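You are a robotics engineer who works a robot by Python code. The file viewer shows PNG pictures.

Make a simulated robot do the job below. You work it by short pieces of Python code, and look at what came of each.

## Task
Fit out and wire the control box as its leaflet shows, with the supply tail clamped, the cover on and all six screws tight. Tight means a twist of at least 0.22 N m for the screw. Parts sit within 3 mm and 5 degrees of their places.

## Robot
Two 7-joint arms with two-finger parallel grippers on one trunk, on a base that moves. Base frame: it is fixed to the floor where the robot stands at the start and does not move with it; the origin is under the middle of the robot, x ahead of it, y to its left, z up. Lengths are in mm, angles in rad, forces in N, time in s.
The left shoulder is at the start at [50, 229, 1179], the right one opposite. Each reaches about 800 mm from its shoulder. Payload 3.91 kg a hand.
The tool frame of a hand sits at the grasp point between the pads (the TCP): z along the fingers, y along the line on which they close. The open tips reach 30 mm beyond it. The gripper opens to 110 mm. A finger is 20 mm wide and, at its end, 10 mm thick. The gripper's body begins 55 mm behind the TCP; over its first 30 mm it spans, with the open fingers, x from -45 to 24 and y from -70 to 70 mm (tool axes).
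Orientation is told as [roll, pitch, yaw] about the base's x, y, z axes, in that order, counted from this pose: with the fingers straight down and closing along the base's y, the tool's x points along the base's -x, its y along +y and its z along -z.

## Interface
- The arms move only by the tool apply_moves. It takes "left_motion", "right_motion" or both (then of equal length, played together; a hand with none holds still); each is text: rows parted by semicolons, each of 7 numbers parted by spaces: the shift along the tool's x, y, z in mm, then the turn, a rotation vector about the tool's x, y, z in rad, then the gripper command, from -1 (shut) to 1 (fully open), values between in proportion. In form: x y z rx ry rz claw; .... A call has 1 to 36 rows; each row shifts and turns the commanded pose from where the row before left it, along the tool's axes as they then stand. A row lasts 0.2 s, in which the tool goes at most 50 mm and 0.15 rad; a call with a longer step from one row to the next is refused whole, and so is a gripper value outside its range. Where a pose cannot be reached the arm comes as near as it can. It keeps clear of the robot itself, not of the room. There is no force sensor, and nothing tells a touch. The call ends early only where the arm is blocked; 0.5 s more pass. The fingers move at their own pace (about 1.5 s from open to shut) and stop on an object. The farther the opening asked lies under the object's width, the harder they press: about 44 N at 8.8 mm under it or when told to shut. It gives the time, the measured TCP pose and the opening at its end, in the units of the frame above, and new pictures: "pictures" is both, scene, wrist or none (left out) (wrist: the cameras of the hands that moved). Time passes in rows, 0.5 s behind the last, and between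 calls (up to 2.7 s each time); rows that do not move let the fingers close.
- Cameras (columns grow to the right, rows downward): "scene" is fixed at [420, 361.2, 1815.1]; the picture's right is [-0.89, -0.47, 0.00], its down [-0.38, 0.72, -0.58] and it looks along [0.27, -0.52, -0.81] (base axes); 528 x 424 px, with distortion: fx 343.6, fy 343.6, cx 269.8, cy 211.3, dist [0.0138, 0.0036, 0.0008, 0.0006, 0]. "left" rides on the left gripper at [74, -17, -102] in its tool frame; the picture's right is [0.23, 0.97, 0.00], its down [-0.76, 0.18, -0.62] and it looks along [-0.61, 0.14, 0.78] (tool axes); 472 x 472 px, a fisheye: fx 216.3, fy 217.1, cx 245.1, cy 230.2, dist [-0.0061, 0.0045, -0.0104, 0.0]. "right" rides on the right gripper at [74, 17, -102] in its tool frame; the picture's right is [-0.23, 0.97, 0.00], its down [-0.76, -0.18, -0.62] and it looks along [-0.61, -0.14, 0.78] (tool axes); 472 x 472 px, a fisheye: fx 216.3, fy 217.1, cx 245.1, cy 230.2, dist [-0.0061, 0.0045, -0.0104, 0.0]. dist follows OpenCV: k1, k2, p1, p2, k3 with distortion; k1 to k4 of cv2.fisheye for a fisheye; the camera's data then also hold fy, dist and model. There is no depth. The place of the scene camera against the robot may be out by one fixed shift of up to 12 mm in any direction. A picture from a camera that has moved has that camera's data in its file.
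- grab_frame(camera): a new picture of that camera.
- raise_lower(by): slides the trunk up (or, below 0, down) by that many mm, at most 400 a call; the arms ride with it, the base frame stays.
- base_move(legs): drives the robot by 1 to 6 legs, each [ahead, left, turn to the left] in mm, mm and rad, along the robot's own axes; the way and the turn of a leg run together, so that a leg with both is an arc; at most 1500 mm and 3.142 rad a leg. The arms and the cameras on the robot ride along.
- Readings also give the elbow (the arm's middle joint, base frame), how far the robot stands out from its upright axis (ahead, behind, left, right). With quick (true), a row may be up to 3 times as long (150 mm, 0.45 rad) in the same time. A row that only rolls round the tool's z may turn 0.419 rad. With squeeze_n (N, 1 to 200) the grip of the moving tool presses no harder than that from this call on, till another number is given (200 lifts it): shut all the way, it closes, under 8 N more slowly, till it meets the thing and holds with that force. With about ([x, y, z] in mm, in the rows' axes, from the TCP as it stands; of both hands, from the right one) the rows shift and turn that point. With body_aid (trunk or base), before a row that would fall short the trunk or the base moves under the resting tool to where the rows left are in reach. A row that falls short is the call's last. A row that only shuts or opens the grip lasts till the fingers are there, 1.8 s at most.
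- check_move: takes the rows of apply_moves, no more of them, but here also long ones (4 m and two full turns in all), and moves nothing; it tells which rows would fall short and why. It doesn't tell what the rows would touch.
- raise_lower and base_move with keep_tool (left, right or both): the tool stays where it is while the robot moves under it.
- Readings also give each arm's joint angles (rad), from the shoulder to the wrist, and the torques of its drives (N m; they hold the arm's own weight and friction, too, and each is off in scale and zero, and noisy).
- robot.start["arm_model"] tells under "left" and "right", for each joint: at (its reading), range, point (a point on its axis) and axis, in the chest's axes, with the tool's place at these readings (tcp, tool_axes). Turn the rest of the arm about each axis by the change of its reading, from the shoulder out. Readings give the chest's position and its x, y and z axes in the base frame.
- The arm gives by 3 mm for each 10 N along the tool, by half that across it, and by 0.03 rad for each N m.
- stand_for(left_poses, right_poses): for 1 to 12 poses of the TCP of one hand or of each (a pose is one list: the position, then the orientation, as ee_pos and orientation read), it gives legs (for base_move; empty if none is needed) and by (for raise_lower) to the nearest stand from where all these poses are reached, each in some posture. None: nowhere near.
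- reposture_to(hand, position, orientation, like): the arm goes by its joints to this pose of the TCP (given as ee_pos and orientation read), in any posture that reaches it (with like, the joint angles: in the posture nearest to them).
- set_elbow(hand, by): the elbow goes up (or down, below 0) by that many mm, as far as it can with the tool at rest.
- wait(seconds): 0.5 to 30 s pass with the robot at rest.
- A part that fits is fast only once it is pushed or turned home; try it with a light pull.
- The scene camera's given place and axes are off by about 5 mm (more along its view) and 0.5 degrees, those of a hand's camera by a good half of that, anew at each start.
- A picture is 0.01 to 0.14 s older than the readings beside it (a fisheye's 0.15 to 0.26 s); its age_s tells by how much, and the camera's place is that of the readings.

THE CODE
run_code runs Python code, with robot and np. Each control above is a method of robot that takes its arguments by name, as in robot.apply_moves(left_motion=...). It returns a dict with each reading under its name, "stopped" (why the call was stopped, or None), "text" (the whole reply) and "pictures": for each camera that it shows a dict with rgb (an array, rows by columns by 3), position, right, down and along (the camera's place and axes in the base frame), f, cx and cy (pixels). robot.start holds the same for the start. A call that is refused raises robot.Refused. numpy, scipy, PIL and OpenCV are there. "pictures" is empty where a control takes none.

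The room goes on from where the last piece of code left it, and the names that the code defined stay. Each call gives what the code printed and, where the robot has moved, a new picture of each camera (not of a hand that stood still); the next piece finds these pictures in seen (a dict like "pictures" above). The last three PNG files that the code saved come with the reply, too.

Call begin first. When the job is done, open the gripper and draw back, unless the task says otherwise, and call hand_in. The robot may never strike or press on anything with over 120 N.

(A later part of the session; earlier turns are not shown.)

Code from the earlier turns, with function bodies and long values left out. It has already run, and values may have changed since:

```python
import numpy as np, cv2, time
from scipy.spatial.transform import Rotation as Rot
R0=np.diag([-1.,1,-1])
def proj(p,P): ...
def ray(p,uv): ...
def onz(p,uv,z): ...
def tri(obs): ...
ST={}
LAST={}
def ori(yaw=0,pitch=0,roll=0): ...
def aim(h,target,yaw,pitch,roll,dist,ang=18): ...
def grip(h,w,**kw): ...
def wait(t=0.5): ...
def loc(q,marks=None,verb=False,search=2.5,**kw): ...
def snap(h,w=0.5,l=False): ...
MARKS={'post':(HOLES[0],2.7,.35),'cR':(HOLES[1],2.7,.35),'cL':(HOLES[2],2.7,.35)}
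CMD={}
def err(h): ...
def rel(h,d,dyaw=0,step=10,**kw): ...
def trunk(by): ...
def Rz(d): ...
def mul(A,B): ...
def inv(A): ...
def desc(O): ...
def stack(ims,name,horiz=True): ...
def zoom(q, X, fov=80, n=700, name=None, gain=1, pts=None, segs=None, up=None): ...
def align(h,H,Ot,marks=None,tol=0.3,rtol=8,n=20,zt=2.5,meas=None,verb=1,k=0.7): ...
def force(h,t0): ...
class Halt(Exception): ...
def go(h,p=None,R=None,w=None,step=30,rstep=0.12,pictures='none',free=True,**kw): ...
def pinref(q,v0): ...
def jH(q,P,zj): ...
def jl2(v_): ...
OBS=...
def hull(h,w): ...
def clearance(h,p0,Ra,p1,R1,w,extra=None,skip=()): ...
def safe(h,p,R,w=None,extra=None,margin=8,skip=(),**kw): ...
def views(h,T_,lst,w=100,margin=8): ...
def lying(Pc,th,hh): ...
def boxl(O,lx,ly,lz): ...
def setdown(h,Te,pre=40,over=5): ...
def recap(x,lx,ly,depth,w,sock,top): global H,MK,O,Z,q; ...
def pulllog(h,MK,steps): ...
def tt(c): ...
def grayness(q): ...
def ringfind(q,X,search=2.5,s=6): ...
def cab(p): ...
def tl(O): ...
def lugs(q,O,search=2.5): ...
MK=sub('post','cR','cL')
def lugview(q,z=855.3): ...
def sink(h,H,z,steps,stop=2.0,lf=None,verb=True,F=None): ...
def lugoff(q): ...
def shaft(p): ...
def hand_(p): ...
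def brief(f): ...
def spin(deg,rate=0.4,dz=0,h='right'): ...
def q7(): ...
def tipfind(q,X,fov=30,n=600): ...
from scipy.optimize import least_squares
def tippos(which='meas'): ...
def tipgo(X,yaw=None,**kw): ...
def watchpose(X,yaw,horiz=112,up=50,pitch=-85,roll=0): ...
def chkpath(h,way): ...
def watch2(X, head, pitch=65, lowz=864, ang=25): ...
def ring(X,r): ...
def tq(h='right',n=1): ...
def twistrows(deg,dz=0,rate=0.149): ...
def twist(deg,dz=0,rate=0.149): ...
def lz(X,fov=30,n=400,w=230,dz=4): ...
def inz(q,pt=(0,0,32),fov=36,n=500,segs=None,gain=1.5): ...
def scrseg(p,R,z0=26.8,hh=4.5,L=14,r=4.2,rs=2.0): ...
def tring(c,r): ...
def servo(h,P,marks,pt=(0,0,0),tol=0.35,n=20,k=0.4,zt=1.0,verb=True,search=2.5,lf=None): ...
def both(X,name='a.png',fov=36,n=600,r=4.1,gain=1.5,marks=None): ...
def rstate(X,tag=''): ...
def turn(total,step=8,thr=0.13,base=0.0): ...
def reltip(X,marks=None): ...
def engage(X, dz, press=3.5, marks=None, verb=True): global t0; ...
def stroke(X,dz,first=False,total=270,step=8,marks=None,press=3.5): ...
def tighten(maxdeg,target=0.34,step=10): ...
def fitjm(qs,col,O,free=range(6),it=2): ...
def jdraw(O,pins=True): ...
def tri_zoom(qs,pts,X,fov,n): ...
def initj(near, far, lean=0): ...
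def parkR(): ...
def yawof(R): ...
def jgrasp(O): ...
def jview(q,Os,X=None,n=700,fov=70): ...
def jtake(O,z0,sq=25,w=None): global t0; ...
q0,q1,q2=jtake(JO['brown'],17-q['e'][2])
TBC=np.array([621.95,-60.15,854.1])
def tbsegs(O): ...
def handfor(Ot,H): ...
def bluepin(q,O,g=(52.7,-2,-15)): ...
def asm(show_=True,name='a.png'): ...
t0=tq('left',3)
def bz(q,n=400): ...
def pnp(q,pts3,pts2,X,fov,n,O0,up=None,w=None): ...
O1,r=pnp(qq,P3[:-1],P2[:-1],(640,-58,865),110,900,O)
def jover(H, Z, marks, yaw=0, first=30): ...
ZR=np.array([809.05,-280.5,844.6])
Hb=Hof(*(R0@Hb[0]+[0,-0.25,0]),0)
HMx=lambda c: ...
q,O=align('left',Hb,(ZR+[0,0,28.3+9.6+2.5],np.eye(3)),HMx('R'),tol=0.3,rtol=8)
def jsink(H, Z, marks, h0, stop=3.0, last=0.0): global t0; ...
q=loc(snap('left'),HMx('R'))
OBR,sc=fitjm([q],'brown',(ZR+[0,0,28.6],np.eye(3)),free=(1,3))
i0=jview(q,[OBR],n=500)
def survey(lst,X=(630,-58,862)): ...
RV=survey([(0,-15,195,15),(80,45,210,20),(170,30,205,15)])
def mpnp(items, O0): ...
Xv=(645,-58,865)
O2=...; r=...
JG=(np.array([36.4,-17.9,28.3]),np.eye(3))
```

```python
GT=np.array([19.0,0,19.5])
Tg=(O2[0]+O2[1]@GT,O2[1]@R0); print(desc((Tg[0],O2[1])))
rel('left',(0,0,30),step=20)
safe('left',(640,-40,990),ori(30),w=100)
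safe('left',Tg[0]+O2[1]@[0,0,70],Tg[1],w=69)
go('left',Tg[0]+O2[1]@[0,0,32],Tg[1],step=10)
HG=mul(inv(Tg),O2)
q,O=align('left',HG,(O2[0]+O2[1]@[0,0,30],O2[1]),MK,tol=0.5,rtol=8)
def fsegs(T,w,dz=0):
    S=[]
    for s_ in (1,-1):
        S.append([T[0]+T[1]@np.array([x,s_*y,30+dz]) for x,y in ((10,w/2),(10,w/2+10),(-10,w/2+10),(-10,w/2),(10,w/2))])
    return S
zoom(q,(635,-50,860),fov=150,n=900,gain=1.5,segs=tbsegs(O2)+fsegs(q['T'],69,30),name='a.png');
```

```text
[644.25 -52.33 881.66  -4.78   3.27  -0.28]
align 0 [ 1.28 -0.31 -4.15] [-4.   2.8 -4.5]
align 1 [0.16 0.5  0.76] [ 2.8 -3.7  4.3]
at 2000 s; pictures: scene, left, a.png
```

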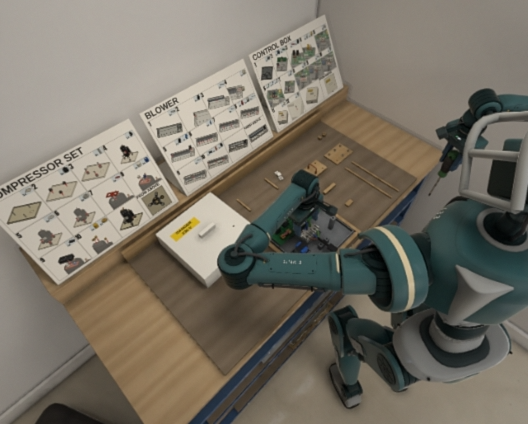

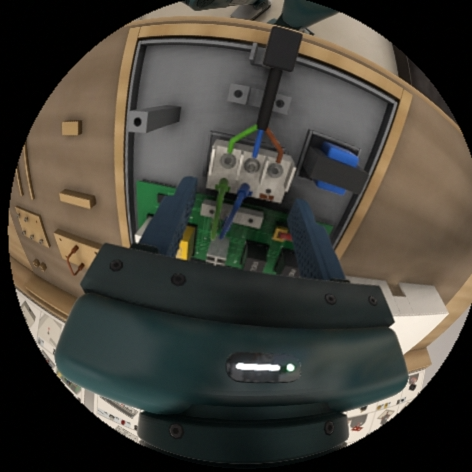

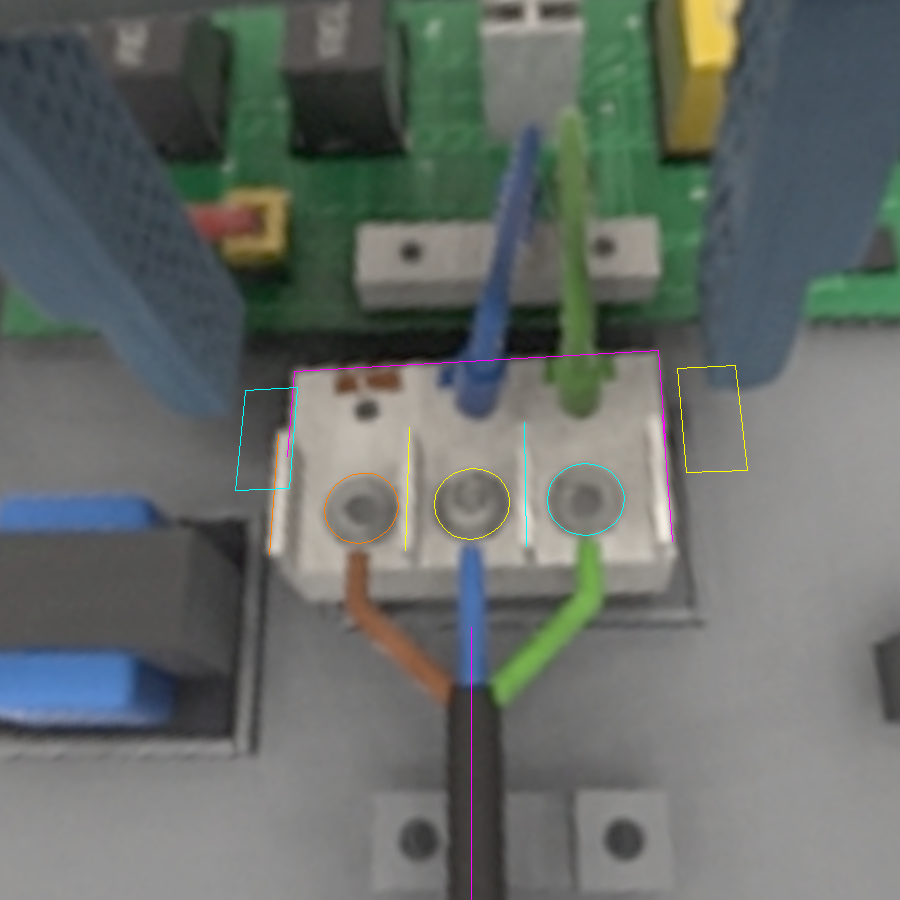

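```python
t0=tq('left',2)
for d in (10,8,6,5.5):
    rel('left',-O2[1][:,2]*d,step=3); f=force('left',t0); print(d,f.round(1),err('left').round(1))
    if f[2]>4: raise Halt('touch')
q,O=align('left',HG,O2,MK,tol=0.45,rtol=8,zt=1.5)
qa=q
print(grip('left',0,squeeze_n=25)); wait(0.6); print(ST['left_gripper_width'])
qb=loc(snap('left'),MK,True); HT2=mul(inv(qb['T']),O2); print(desc((R0@HT2[0],R0@HT2[1])))
stack([zoom(x,(630,-55,860),fov=130,n=780,gain=1.5,segs=tbsegs(O2)) for x in (qa,qb)],'a.png')
```

```text
10 [-0.2  0.6  1.3] [-1.  -1.7 -1.1 -0.1  3.9 -2.7]
8 [ 0.6 -0.  -1.2] [-0.2 -1.1 -0.7 -0.1  3.9 -2.7]
6 [0.4 0.  0.8] [-0.7 -0.1 -1.1 -0.1  3.9 -2.7]
5.5 [0.4 0.4 1. ] [-0.3  0.  -0.3 -0.1  3.9 -2.7]
align 0 [-0.54 -0.08  1.76] [ 2.1 -3.9  3.5]
align 11 [-0.09 -0.61 -0.18] [ 2.2 -4.2  3.6]
60.9
60.9
loc ['post', 'cR', 'cL'] [-0.39 -0.94 -0.98 -0.2   0.32  1.99] res 0.2
[-19.15  -0.51 -19.73   0.11  -0.28   0.29]
at 2017 s; pictures: scene, left, a.png
```

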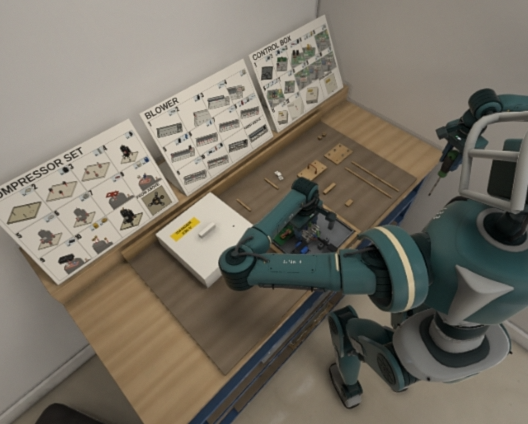

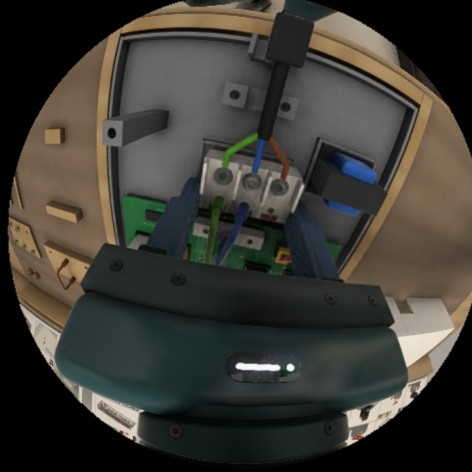

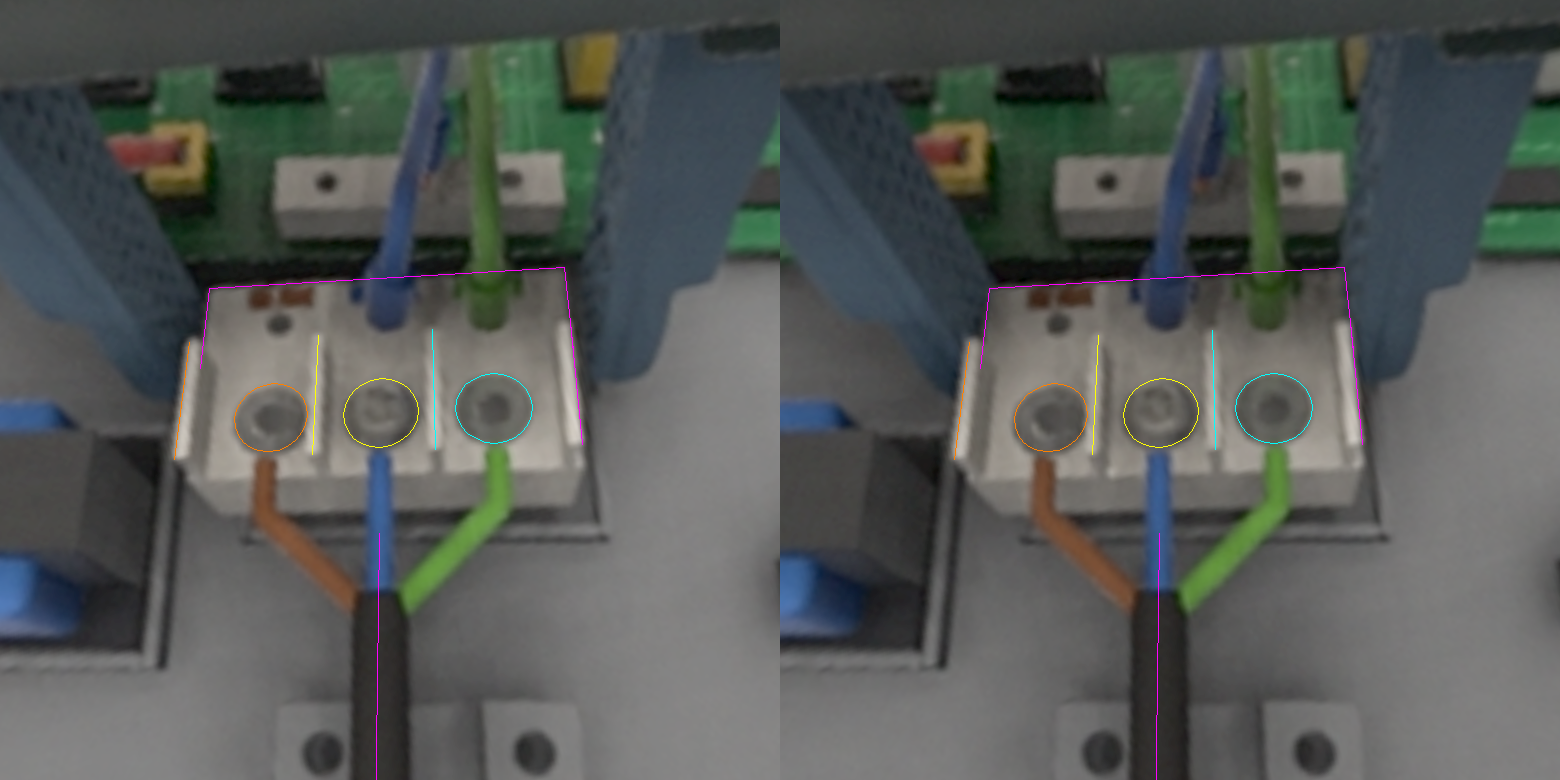

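```python
HT2=(R0.T@np.array([-19.15,-0.1,-19.73]),R0.T@Rot.from_euler('y',-0.28,degrees=True).as_matrix())
def tbpose(du,dv,h,pitch=0,yaw=0.15): return (TBC+[du,dv,h],Rz(yaw)@Rot.from_euler('y',pitch,degrees=True).as_matrix())
def moveobj(H,Ot,marks=None,step=1.2,rstep=0.012,h='left'):
    q=loc(snap(h),MK if marks is None else marks); Tt=handfor(Ot,H); pc,Rc=CMD[h]
    go(h,pc+(Tt[0]-q['T'][0]),Tt[1]@q['T'][1].T@Rc,step=step,rstep=rstep,free=False)
def tbshow(name='a.png'):
    q=loc(snap('left'),MK); O=mul(q['T'],HT2); print('TB',desc((O[0]-TBC,O[1])),'F',force('left',t0).round(1))
    if name: stack([zoom(q,(600,-60,862),fov=200,n=800,gain=1.5,segs=tbsegs(O)),zoom(q,(665,-62,860),fov=70,n=800,gain=1.7,segs=[ring(MARKS[k][0],2.1) for k in ('hL','hM','hR')]+[jdraw(mul(O,JG))])],name)
    return q,O
trunk(1.5); t0=tq('left',2)
moveobj(HT2,tbpose(0.4,0,12.2,3.3))
q,O=tbshow()
```

```text
TB [ 1.57  1.61 10.7   0.04  3.13  0.16] F [ 0.9  3.  -4.6]
at 2021 s; pictures: scene, left, a.png
```

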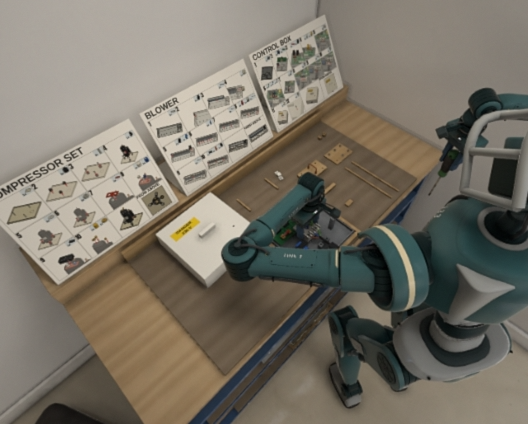

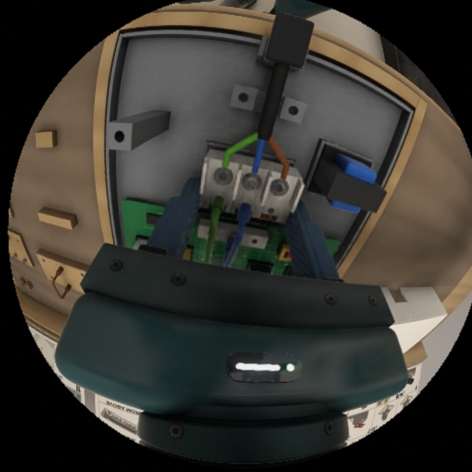

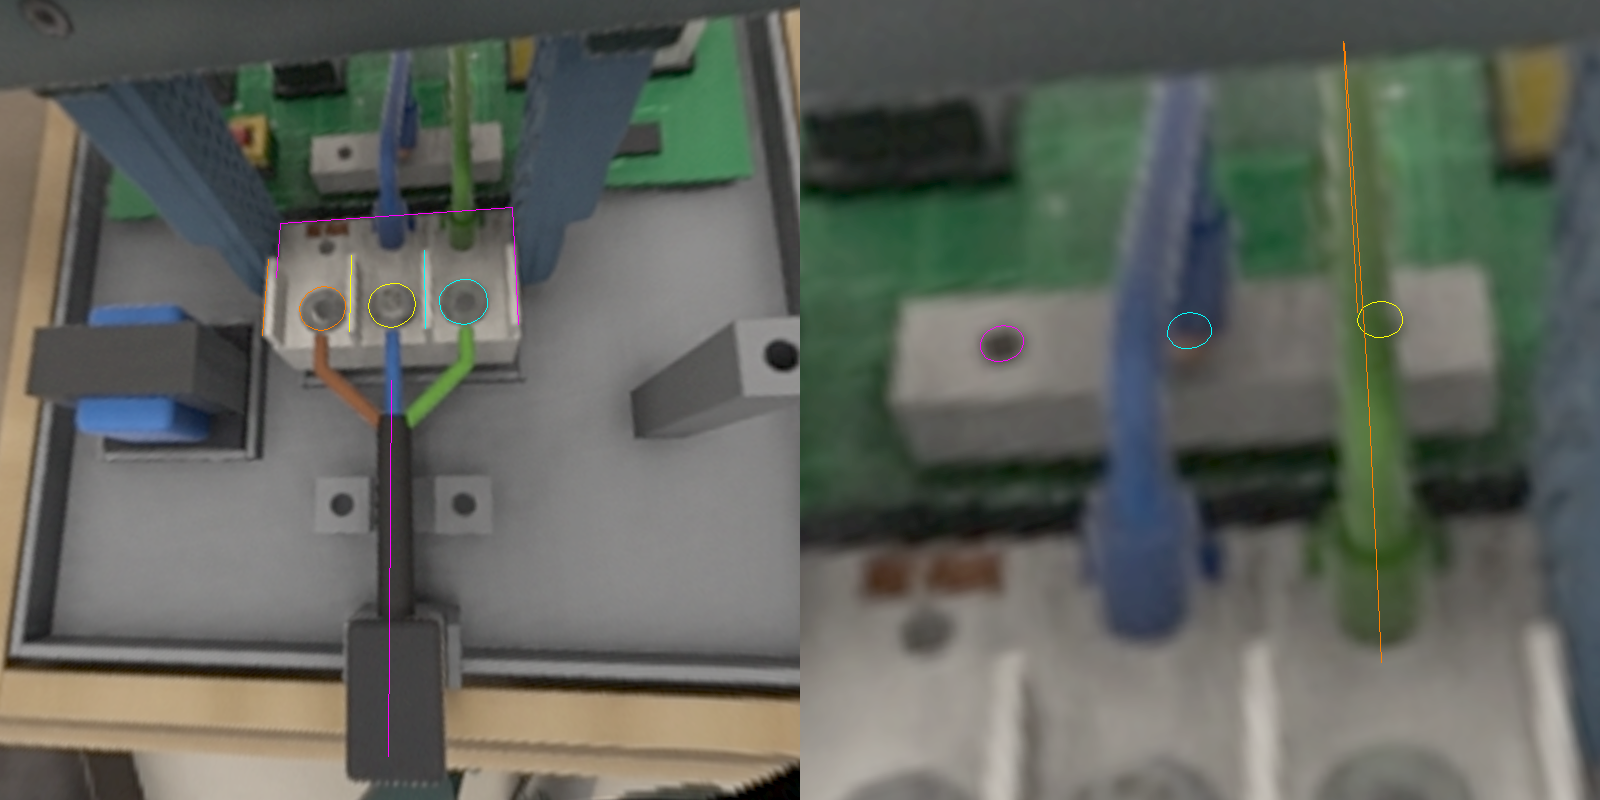

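```python
for i in range(4):
    q,O=tbshow(None); e=TBC+[0.5,0,11.6]-O[0]
    if np.abs(e[:2]).max()<0.3: break
    rel('left',(0.7*e[0],0.7*e[1],0.5*e[2]),step=1)
q,O=tbshow()
```

```text
TB [ 1.52  1.28 10.69 -0.04  3.14  0.13] F [ 1.3  2.5 -4.2]
TB [ 1.11  0.01 10.59 -0.1   3.17  0.12] F [ 2.3  1.9 -4.7]
TB [ 0.06 -0.27 13.69 -0.14  3.11  0.17] F [ 0.2 -0.3  1.1]
TB [ 1.19  0.65 12.67 -0.14  3.14  0.17] F [ 0.6  0.2 -0.3]
TB [ 0.31 -0.55 11.23 -0.21  3.12  0.19] F [ 0.7  0.1 -0.1]
at 2026 s; pictures: scene, a.png
```

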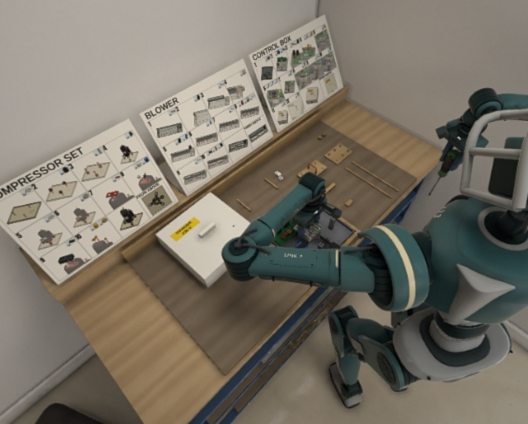

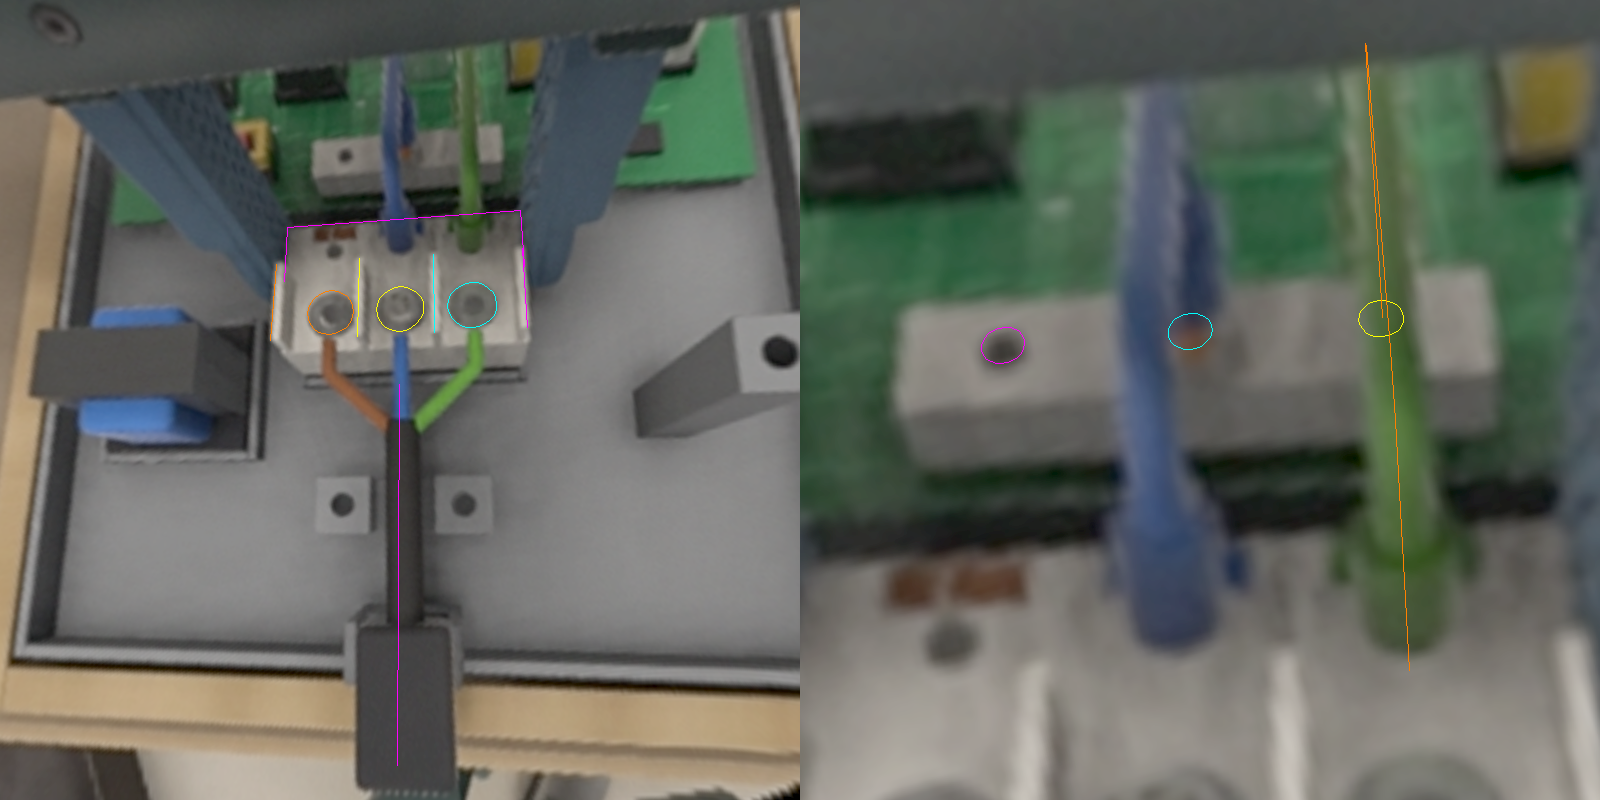

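```python
qnow,Onow=q,O
Xg=(540,-55,872)
stack([zoom(x,Xg,fov=70,n=520,gain=2) for x in (RV[0],RV[1],qnow)],'a.png')
stack([zoom(x,(540,-60,862),fov=70,n=520,gain=2) for x in (LAST['ql'],LAST['qr'],q0)],'b.png')
print([x['position'].round(1) for x in (RV[0],RV[1],qnow,LAST['ql'],LAST['qr'],q0)])
```

```text
[array([ 532. ,  -65.9, 1032.4]), array([ 661.5,   26.4, 1053.6]), array([573.1, -77.1, 991.1]), array([ 598.5,   68.8, 1031.6]), array([ 552.3,  -26. , 1153.4]), array([ 595.2,  -54.9, 1013.5])]
at 2026 s; pictures: a.png, b.png
```

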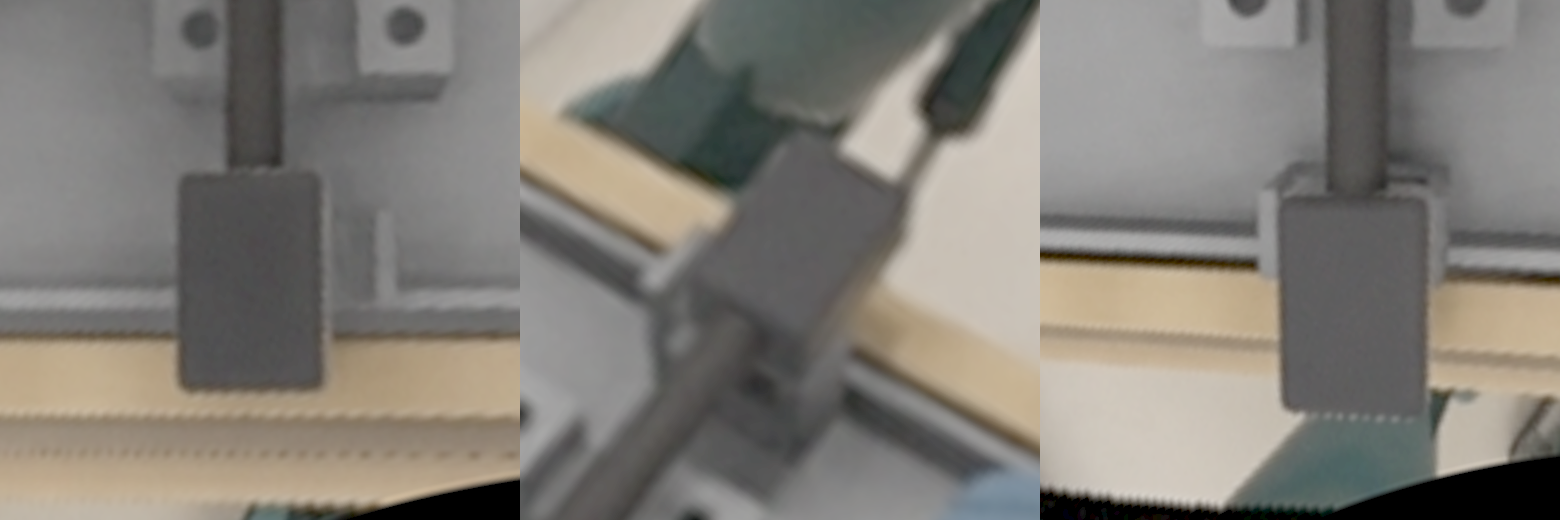

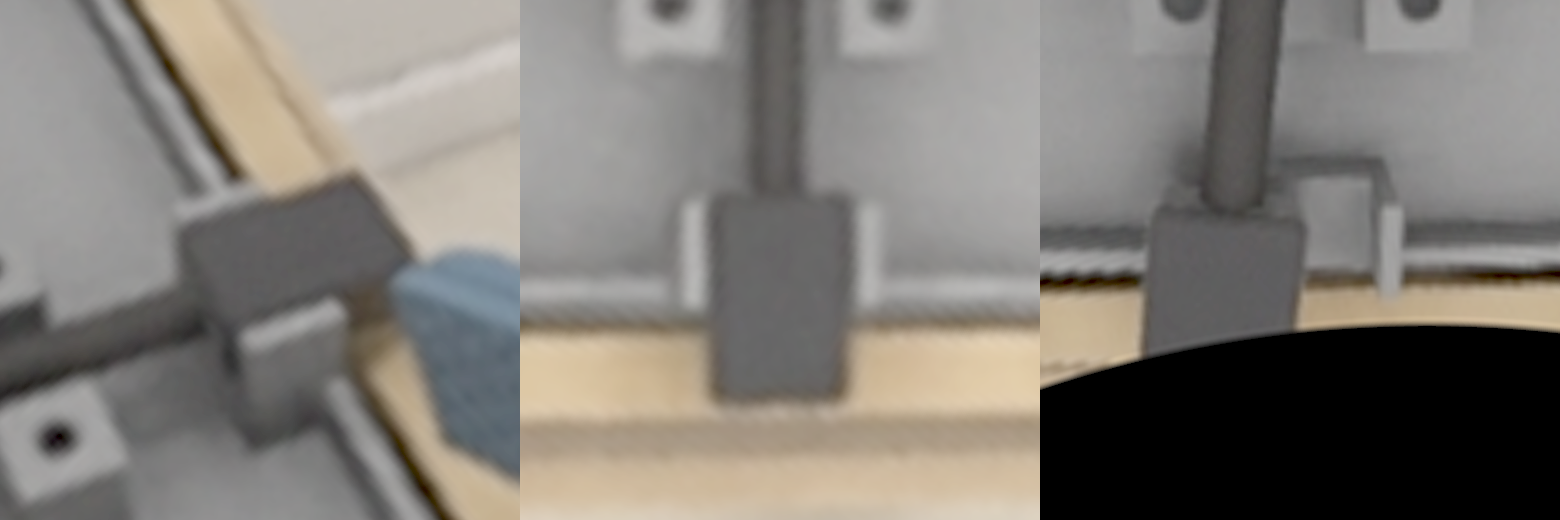

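```python
def px_(q,X,fov,n,xy):
    zoom(q,X,fov,n); v=LAST['v']; return proj(q,v['position']+ray(v,xy)[0]*200)[0]
Xs=(540,-60,862)
S=[]
for a,b in (((192,195),(182,235)),((330,195),None),((192,400),(415,255)),((330,400),(352,175))):
    pass
print('seated NR',tri([(LAST['qr'],px_(LAST['qr'],Xs,70,520,(328,400))),(LAST['ql'],px_(LAST['ql'],Xs,70,520,(353,174)))]))
print('seated FR',tri([(LAST['qr'],px_(LAST['qr'],Xs,70,520,(330,195))),(LAST['ql'],px_(LAST['ql'],Xs,70,520,(180,232)))]))
for nm,a,b in (('FL',(180,172),(258,333)),('FR',(324,172),(167,280)),('NL',(180,390),(381,182)),('NR',(324,390),(280,130))):
    print('before grasp',nm,tri([(RV[0],px_(RV[0],Xg,70,520,a)),(RV[1],px_(RV[1],Xg,70,520,b))]))
for z in (862,868,872,876,880):
    P=np.array([onz(qnow,px_(qnow,Xg,70,520,xy),z).ravel() for xy in ((240,197),(388,200),(243,410),(386,415))])
    print(z,'centre',P.mean(0).round(1),'w',round((P[0,1]-P[1,1]+P[2,1]-P[3,1])/2,1),'l',round((P[0,0]-P[2,0]+P[1,0]-P[3,0])/2,1))
P=np.array([onz(LAST['qr'],px_(LAST['qr'],Xs,70,520,xy),862).ravel() for xy in ((192,195),(330,195),(192,400),(330,400))]); print('seated',P.round(1))
P=np.array([onz(qnow,px_(qnow,Xg,70,520,xy),861.5).ravel() for xy in ((219,190),(408,195),(219,275),(405,280))]); print('cheeks outer',P.round(1))
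```

```text
seated NR (array([520.942, -69.568, 861.001]), [0.1, 0.2])
seated FR (array([548.208, -69.431, 861.656]), [0.4, 0.5])
before grasp FL (array([552.114, -45.698, 876.125]), [1.7, 1.2])
before grasp FR (array([551.15 , -63.126, 873.601]), [1.1, 0.7])
before grasp NL (array([523.237, -45.649, 878.003]), [1.1, 0.7])
before grasp NR (array([522.681, -63.479, 877.008]), [0.4, 0.3])
862 centre [530.1 -61.1 862. ] w 21.4 l 32.9
868 centre [532.1 -61.9 868. ] w 20.4 l 31.4
872 centre [533.5 -62.4 872. ] w 19.8 l 30.3
876 centre [534.8 -62.9 876. ] w 19.1 l 29.3
880 centre [536.1 -63.4 880. ] w 18.4 l 28.3
seated [[548.7 -50.9 862. ]
 [548.7 -69.6 862. ]
 [521.1 -50.9 862. ]
 [520.9 -69.6 862. ]]
cheeks outer [[547.2 -47.1 861.5]
 [547.5 -74.1 861.5]
 [534.4 -46.9 861.5]
 [535.1 -74.2 861.5]]
at 2026 s; pictures: none, as the robot has not moved
```

```python
stack([zoom(qnow,Onow[0]+[2,0,0],fov=80,n=800,gain=1.7,segs=tbsegs(Onow)),zoom(qnow,Onow[0]+[2,0,0],fov=80,n=800,gain=1.7)],'a.png')
print(qnow['loc'])
```

```text
(array([ 0.156,  0.738, -0.212,  0.065, -0.143, -0.09 ]), array([-0.01 , -0.015,  0.057,  0.111, -0.025, -0.076]))
at 2026 s; pictures: a.png
```

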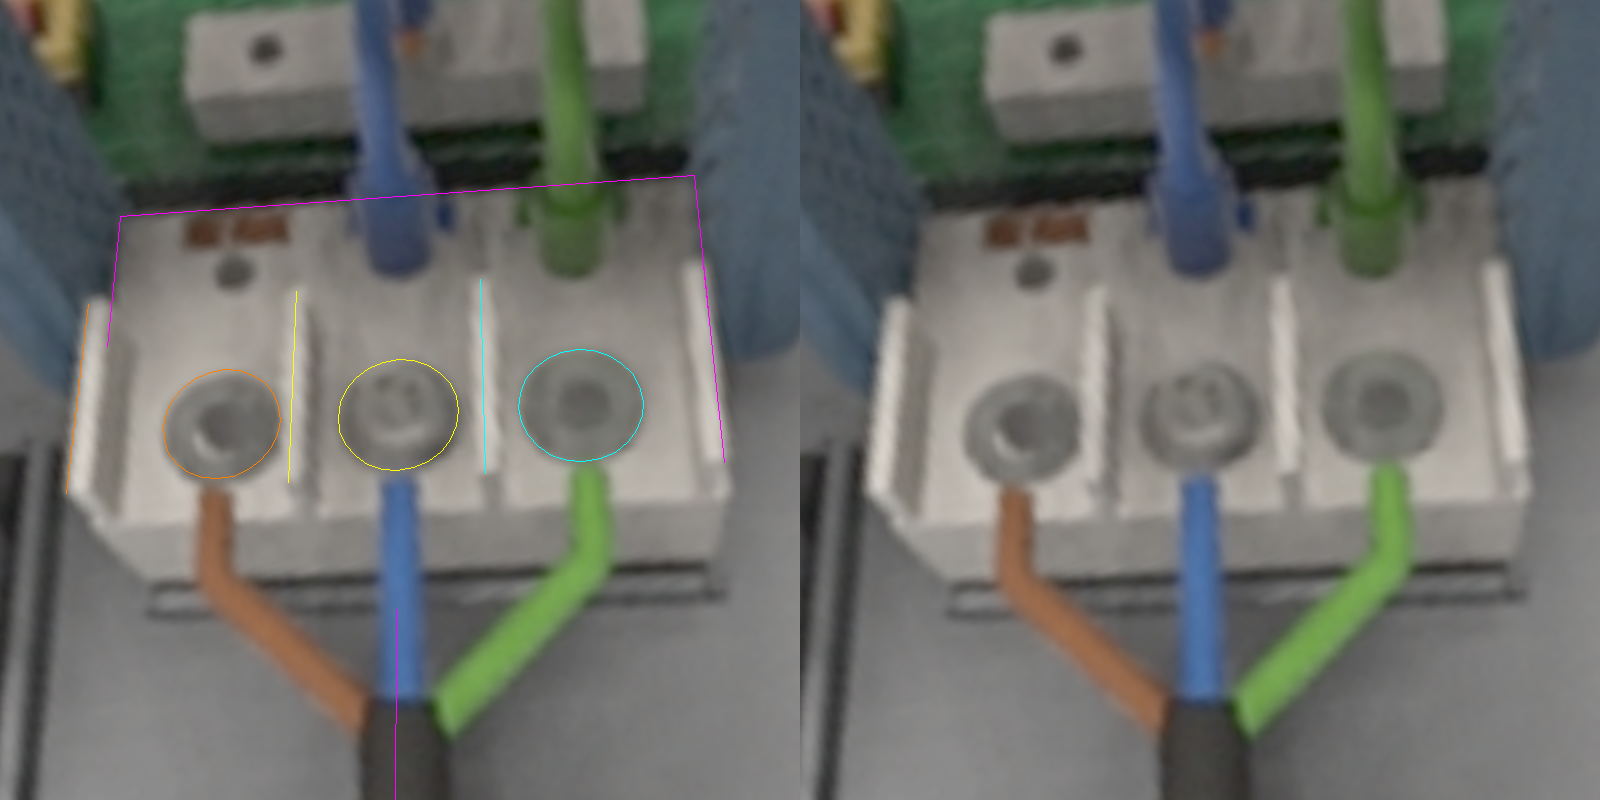

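```python
GRM=[(-73.25,9.2,7.5),(-73.25,-9.4,7.5),(-100.95,9.2,7.5),(-100.95,-9.4,7.5)]
O3,r=mpnp([(qnow,Onow[0]+[2,0,0],80,800,None,[((26.1,31.1,0),(118,219)),((26.1,-31.1,0),(693,175)),((17.75,17.9,0),(233,273)),((0,17.9,0.8),(224,428)),((0,-17.9,0.8),(582,405)),((10,-29.5,9),(693,264)),((10,29.5,9),(98,302)),((-10,29.5,9),(77,490)),((-10,-29.5,9),(714,458)),((-10,9,9),(297,478)),((-10,-9,9),(489,468))]),
 (qnow,Xg,70,520,None,list(zip(GRM,((240,197),(388,200),(243,410),(386,415)))))],Onow)
print(desc((O3[0]-TBC,O3[1])),r)
H3=mul(inv(qnow['T']),O3); print(desc((R0@H3[0],R0@H3[1])))
print('grommet',(O3[0]+O3[1]@np.array([-87.1,-0.1,7.5])).round(1),'green pin',(O3[0]+O3[1]@np.array([55.05,-17.9,-8])-MARKS['hR'][0]).round(2))
```

```text
[ 0.46 -0.75 11.14  1.31  4.33  1.35] [0.13 0.42 0.41 0.4  0.24 0.55 0.47 0.21 0.88 0.27 0.28 0.13 0.15 0.36 0.16]
[-19.    -0.3  -19.81   1.45   0.93   1.16]
grommet [536.2 -63.2 879.3] green pin [ 0.    0.99 -1.25]
at 2026 s; pictures: none, as the robot has not moved
```

```python
HT2=(H3[0],R0.T@Rot.from_euler('xyz',[0.7,0.93,1.16],degrees=True).as_matrix())
def tbsegs2(O):
    return tbsegs(O)[:4]+[[O[0]+O[1]@np.array(GRM[i]) for i in (0,1,3,2,0)]]+[[(548.7,-50.9,861.5),(548.7,-69.6,861.5),(534,-69.6,861.5),(534,-50.9,861.5),(548.7,-50.9,861.5)]]
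def tbshow(name='a.png'):
    q=loc(snap('left'),MK); O=mul(q['T'],HT2); print('TB',desc((O[0]-TBC,O[1])),'gr',(O[0]+O[1]@np.array([-87.1,-0.1,7.5])-[534.85,-60.25,861.5]).round(1),'gp',(O[0]+O[1]@np.array([55.05,-17.9,-8])-MARKS['hR'][0]).round(1),'F',force('left',t0).round(1))
    if name: stack([zoom(q,(590,-60,862),fov=180,n=900,gain=1.7,segs=tbsegs2(O)).crop((150,0,750,900)),zoom(q,(665,-62,860),fov=70,n=900,gain=1.7,segs=[ring(MARKS[k][0],2.1) for k in ('hL','hM','hR')]+[jdraw(mul(O,JG))])],name)
    return q,O
moveobj(HT2,tbpose(0.5,0,12.0,4.0))
q,O=align('left',HT2,tbpose(0.5,0,11.8,4.0),MK,tol=0.3,rtol=4,zt=1.0)
q,O=tbshow()
```

```text
align 0 [-0.22  0.42 -0.68] [-4.8  1.6 -2.6]
align 8 [0.07 0.03 0.04] [ 1.4 -3.2 -3.3]
TB [ 0.43 -0.08 11.74 -0.09  4.2   0.27] gr [ 1.2 -0.5 18.2] gp [-0.3  0.4 -0.1] F [0.6 0.4 0.7]
at 2036 s; pictures: scene, a.png
```

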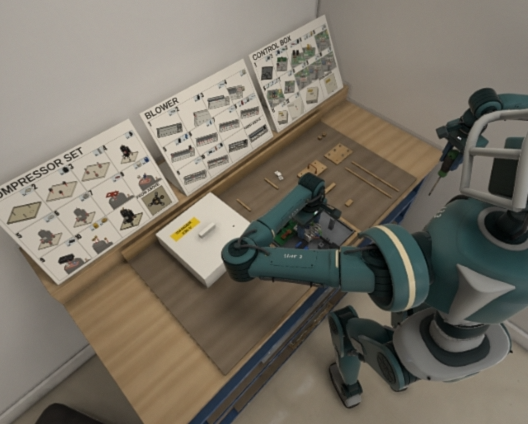

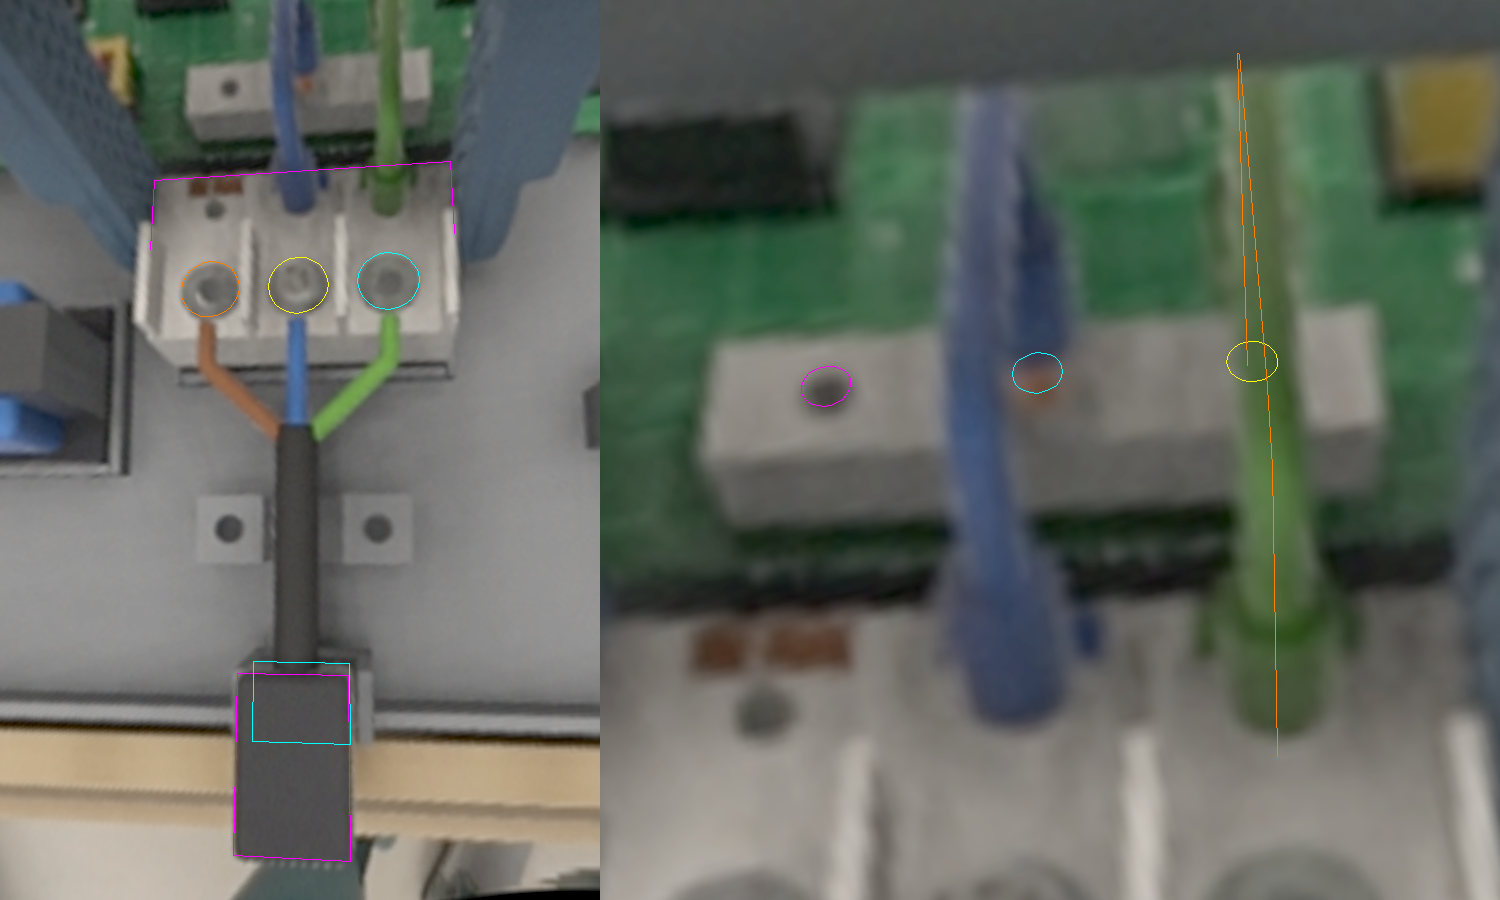

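```python
t0=tq('left',3); ims=[]
def bl(q): return zoom(q,(668,-66,858),fov=50,n=400,gain=1.7,segs=[ring(MARKS[k][0],2.1) for k in ('hM','hR')])
for d in (1.2,1.2,1.0):
    trunk(-d); q,O=tbshow(None); ims.append(bl(q))
    if force('left',t0)[2]>3.5: break
else:
    moveobj(HT2,tbpose(0.3,0,7.0,2.6),step=0.5,rstep=0.005); q,O=tbshow(None); ims.append(bl(q))
stack(ims,'b.png'); q,O=tbshow()
```

```text
TB [ 0.49 -0.09 10.48 -0.09  4.24  0.29] gr [ 1.3 -0.5 17. ] gp [-0.2  0.4 -1.4] F [-0.1  0.2  0.2]
TB [ 0.6  -0.14 10.2  -0.08  4.21  0.28] gr [ 1.4 -0.5 16.7] gp [-0.1  0.4 -1.6] F [-0.2  0.2  0.4]
TB [ 0.68 -0.14  8.83 -0.07  4.22  0.25] gr [ 1.5 -0.5 15.3] gp [-0.   0.4 -3. ] F [0.1 0.  0.2]
TB [ 0.42  0.12  7.63 -0.07  2.72  0.29] gr [ 0.9 -0.3 11.9] gp [ 0.   0.7 -2.8] F [0.1 0.1 0.8]
TB [ 0.38  0.11  7.62 -0.08  2.73  0.29] gr [ 0.8 -0.3 11.9] gp [-0.   0.7 -2.8] F [0.4 0.2 0.2]
at 2043 s; pictures: scene, right, left, b.png, a.png
```

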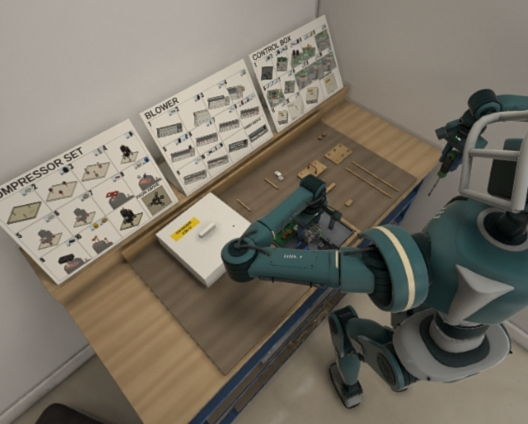

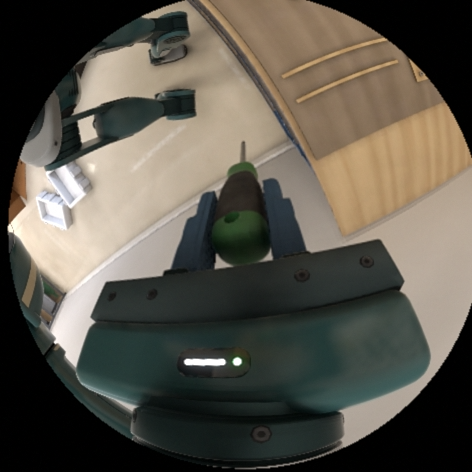

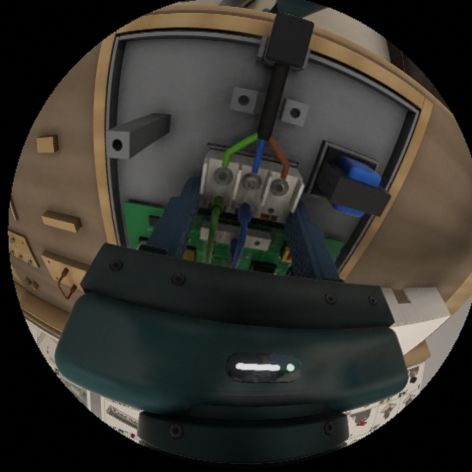

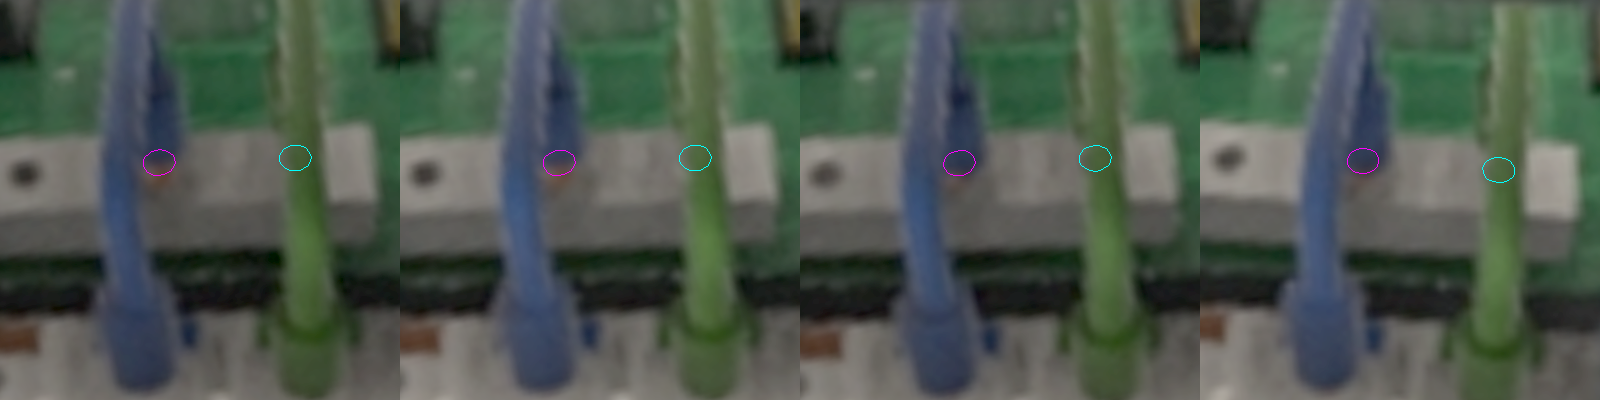

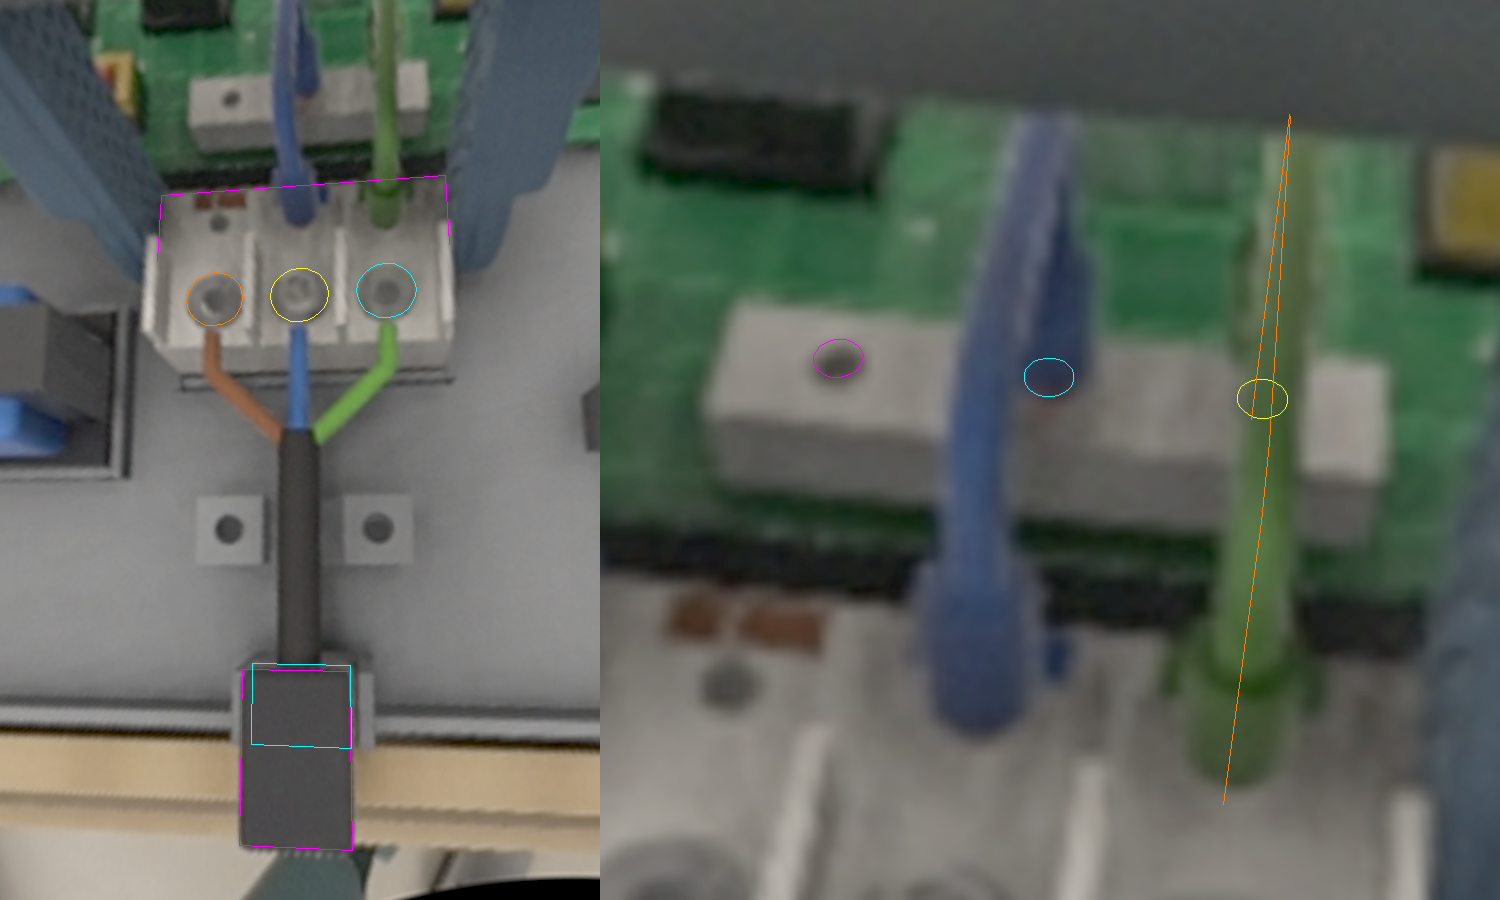

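```python
moveobj(HT2,tbpose(0.2,-0.2,5.6,1.0),step=0.5,rstep=0.005); q,O=tbshow(None)
if force('left',t0)[2]<3.5:
    moveobj(HT2,tbpose(0.1,-0.2,4.3,0.0),step=0.5,rstep=0.005); q,O=tbshow(None)
    for d in (1,1,1,1,1,1):
        if force('left',t0)[2]>4: break
        trunk(-d); q,O=tbshow(None)
q,O=tbshow()
```

```text
TB [ 0.2  -0.85  4.98  0.3   0.68 -0.16] gr [ 0.3 -0.6  6.1] gp [-0.  -0.7 -3.6] F [-0.5  0.3  0.8]
TB [-0.28  0.    4.22 -0.03  0.15  0.44] gr [-0.3 -0.7  4.6] gp [-0.2  0.7 -3.8] F [0.6 0.1 0.5]
TB [-0.2   0.09  3.95 -0.02  0.27  0.4 ] gr [-0.2 -0.5  4.5] gp [-0.2  0.7 -4.2] F [-0.2  0.4  0.9]
TB [-0.27  0.17  2.77 -0.12  0.19  0.46] gr [-0.2 -0.5  3.2] gp [-0.2  0.9 -5.2] F [ 0.1 -0.2  1.4]
TB [-0.17  0.08  1.65 -0.37  0.17  0.37] gr [-0.1 -0.4  2. ] gp [-0.1  0.7 -6.2] F [-0.3  0.1  2. ]
TB [-0.21  0.17  1.48 -0.45  0.31  0.46] gr [-0.2 -0.5  2.1] gp [-0.2  0.8 -6.5] F [-0.2  0.7  4.1]
TB [-0.22  0.16  1.45 -0.44  0.31  0.46] gr [-0.2 -0.5  2. ] gp [-0.2  0.8 -6.6] F [0.1 0.6 3.4]
at 2052 s; pictures: scene, right, left, a.png
```

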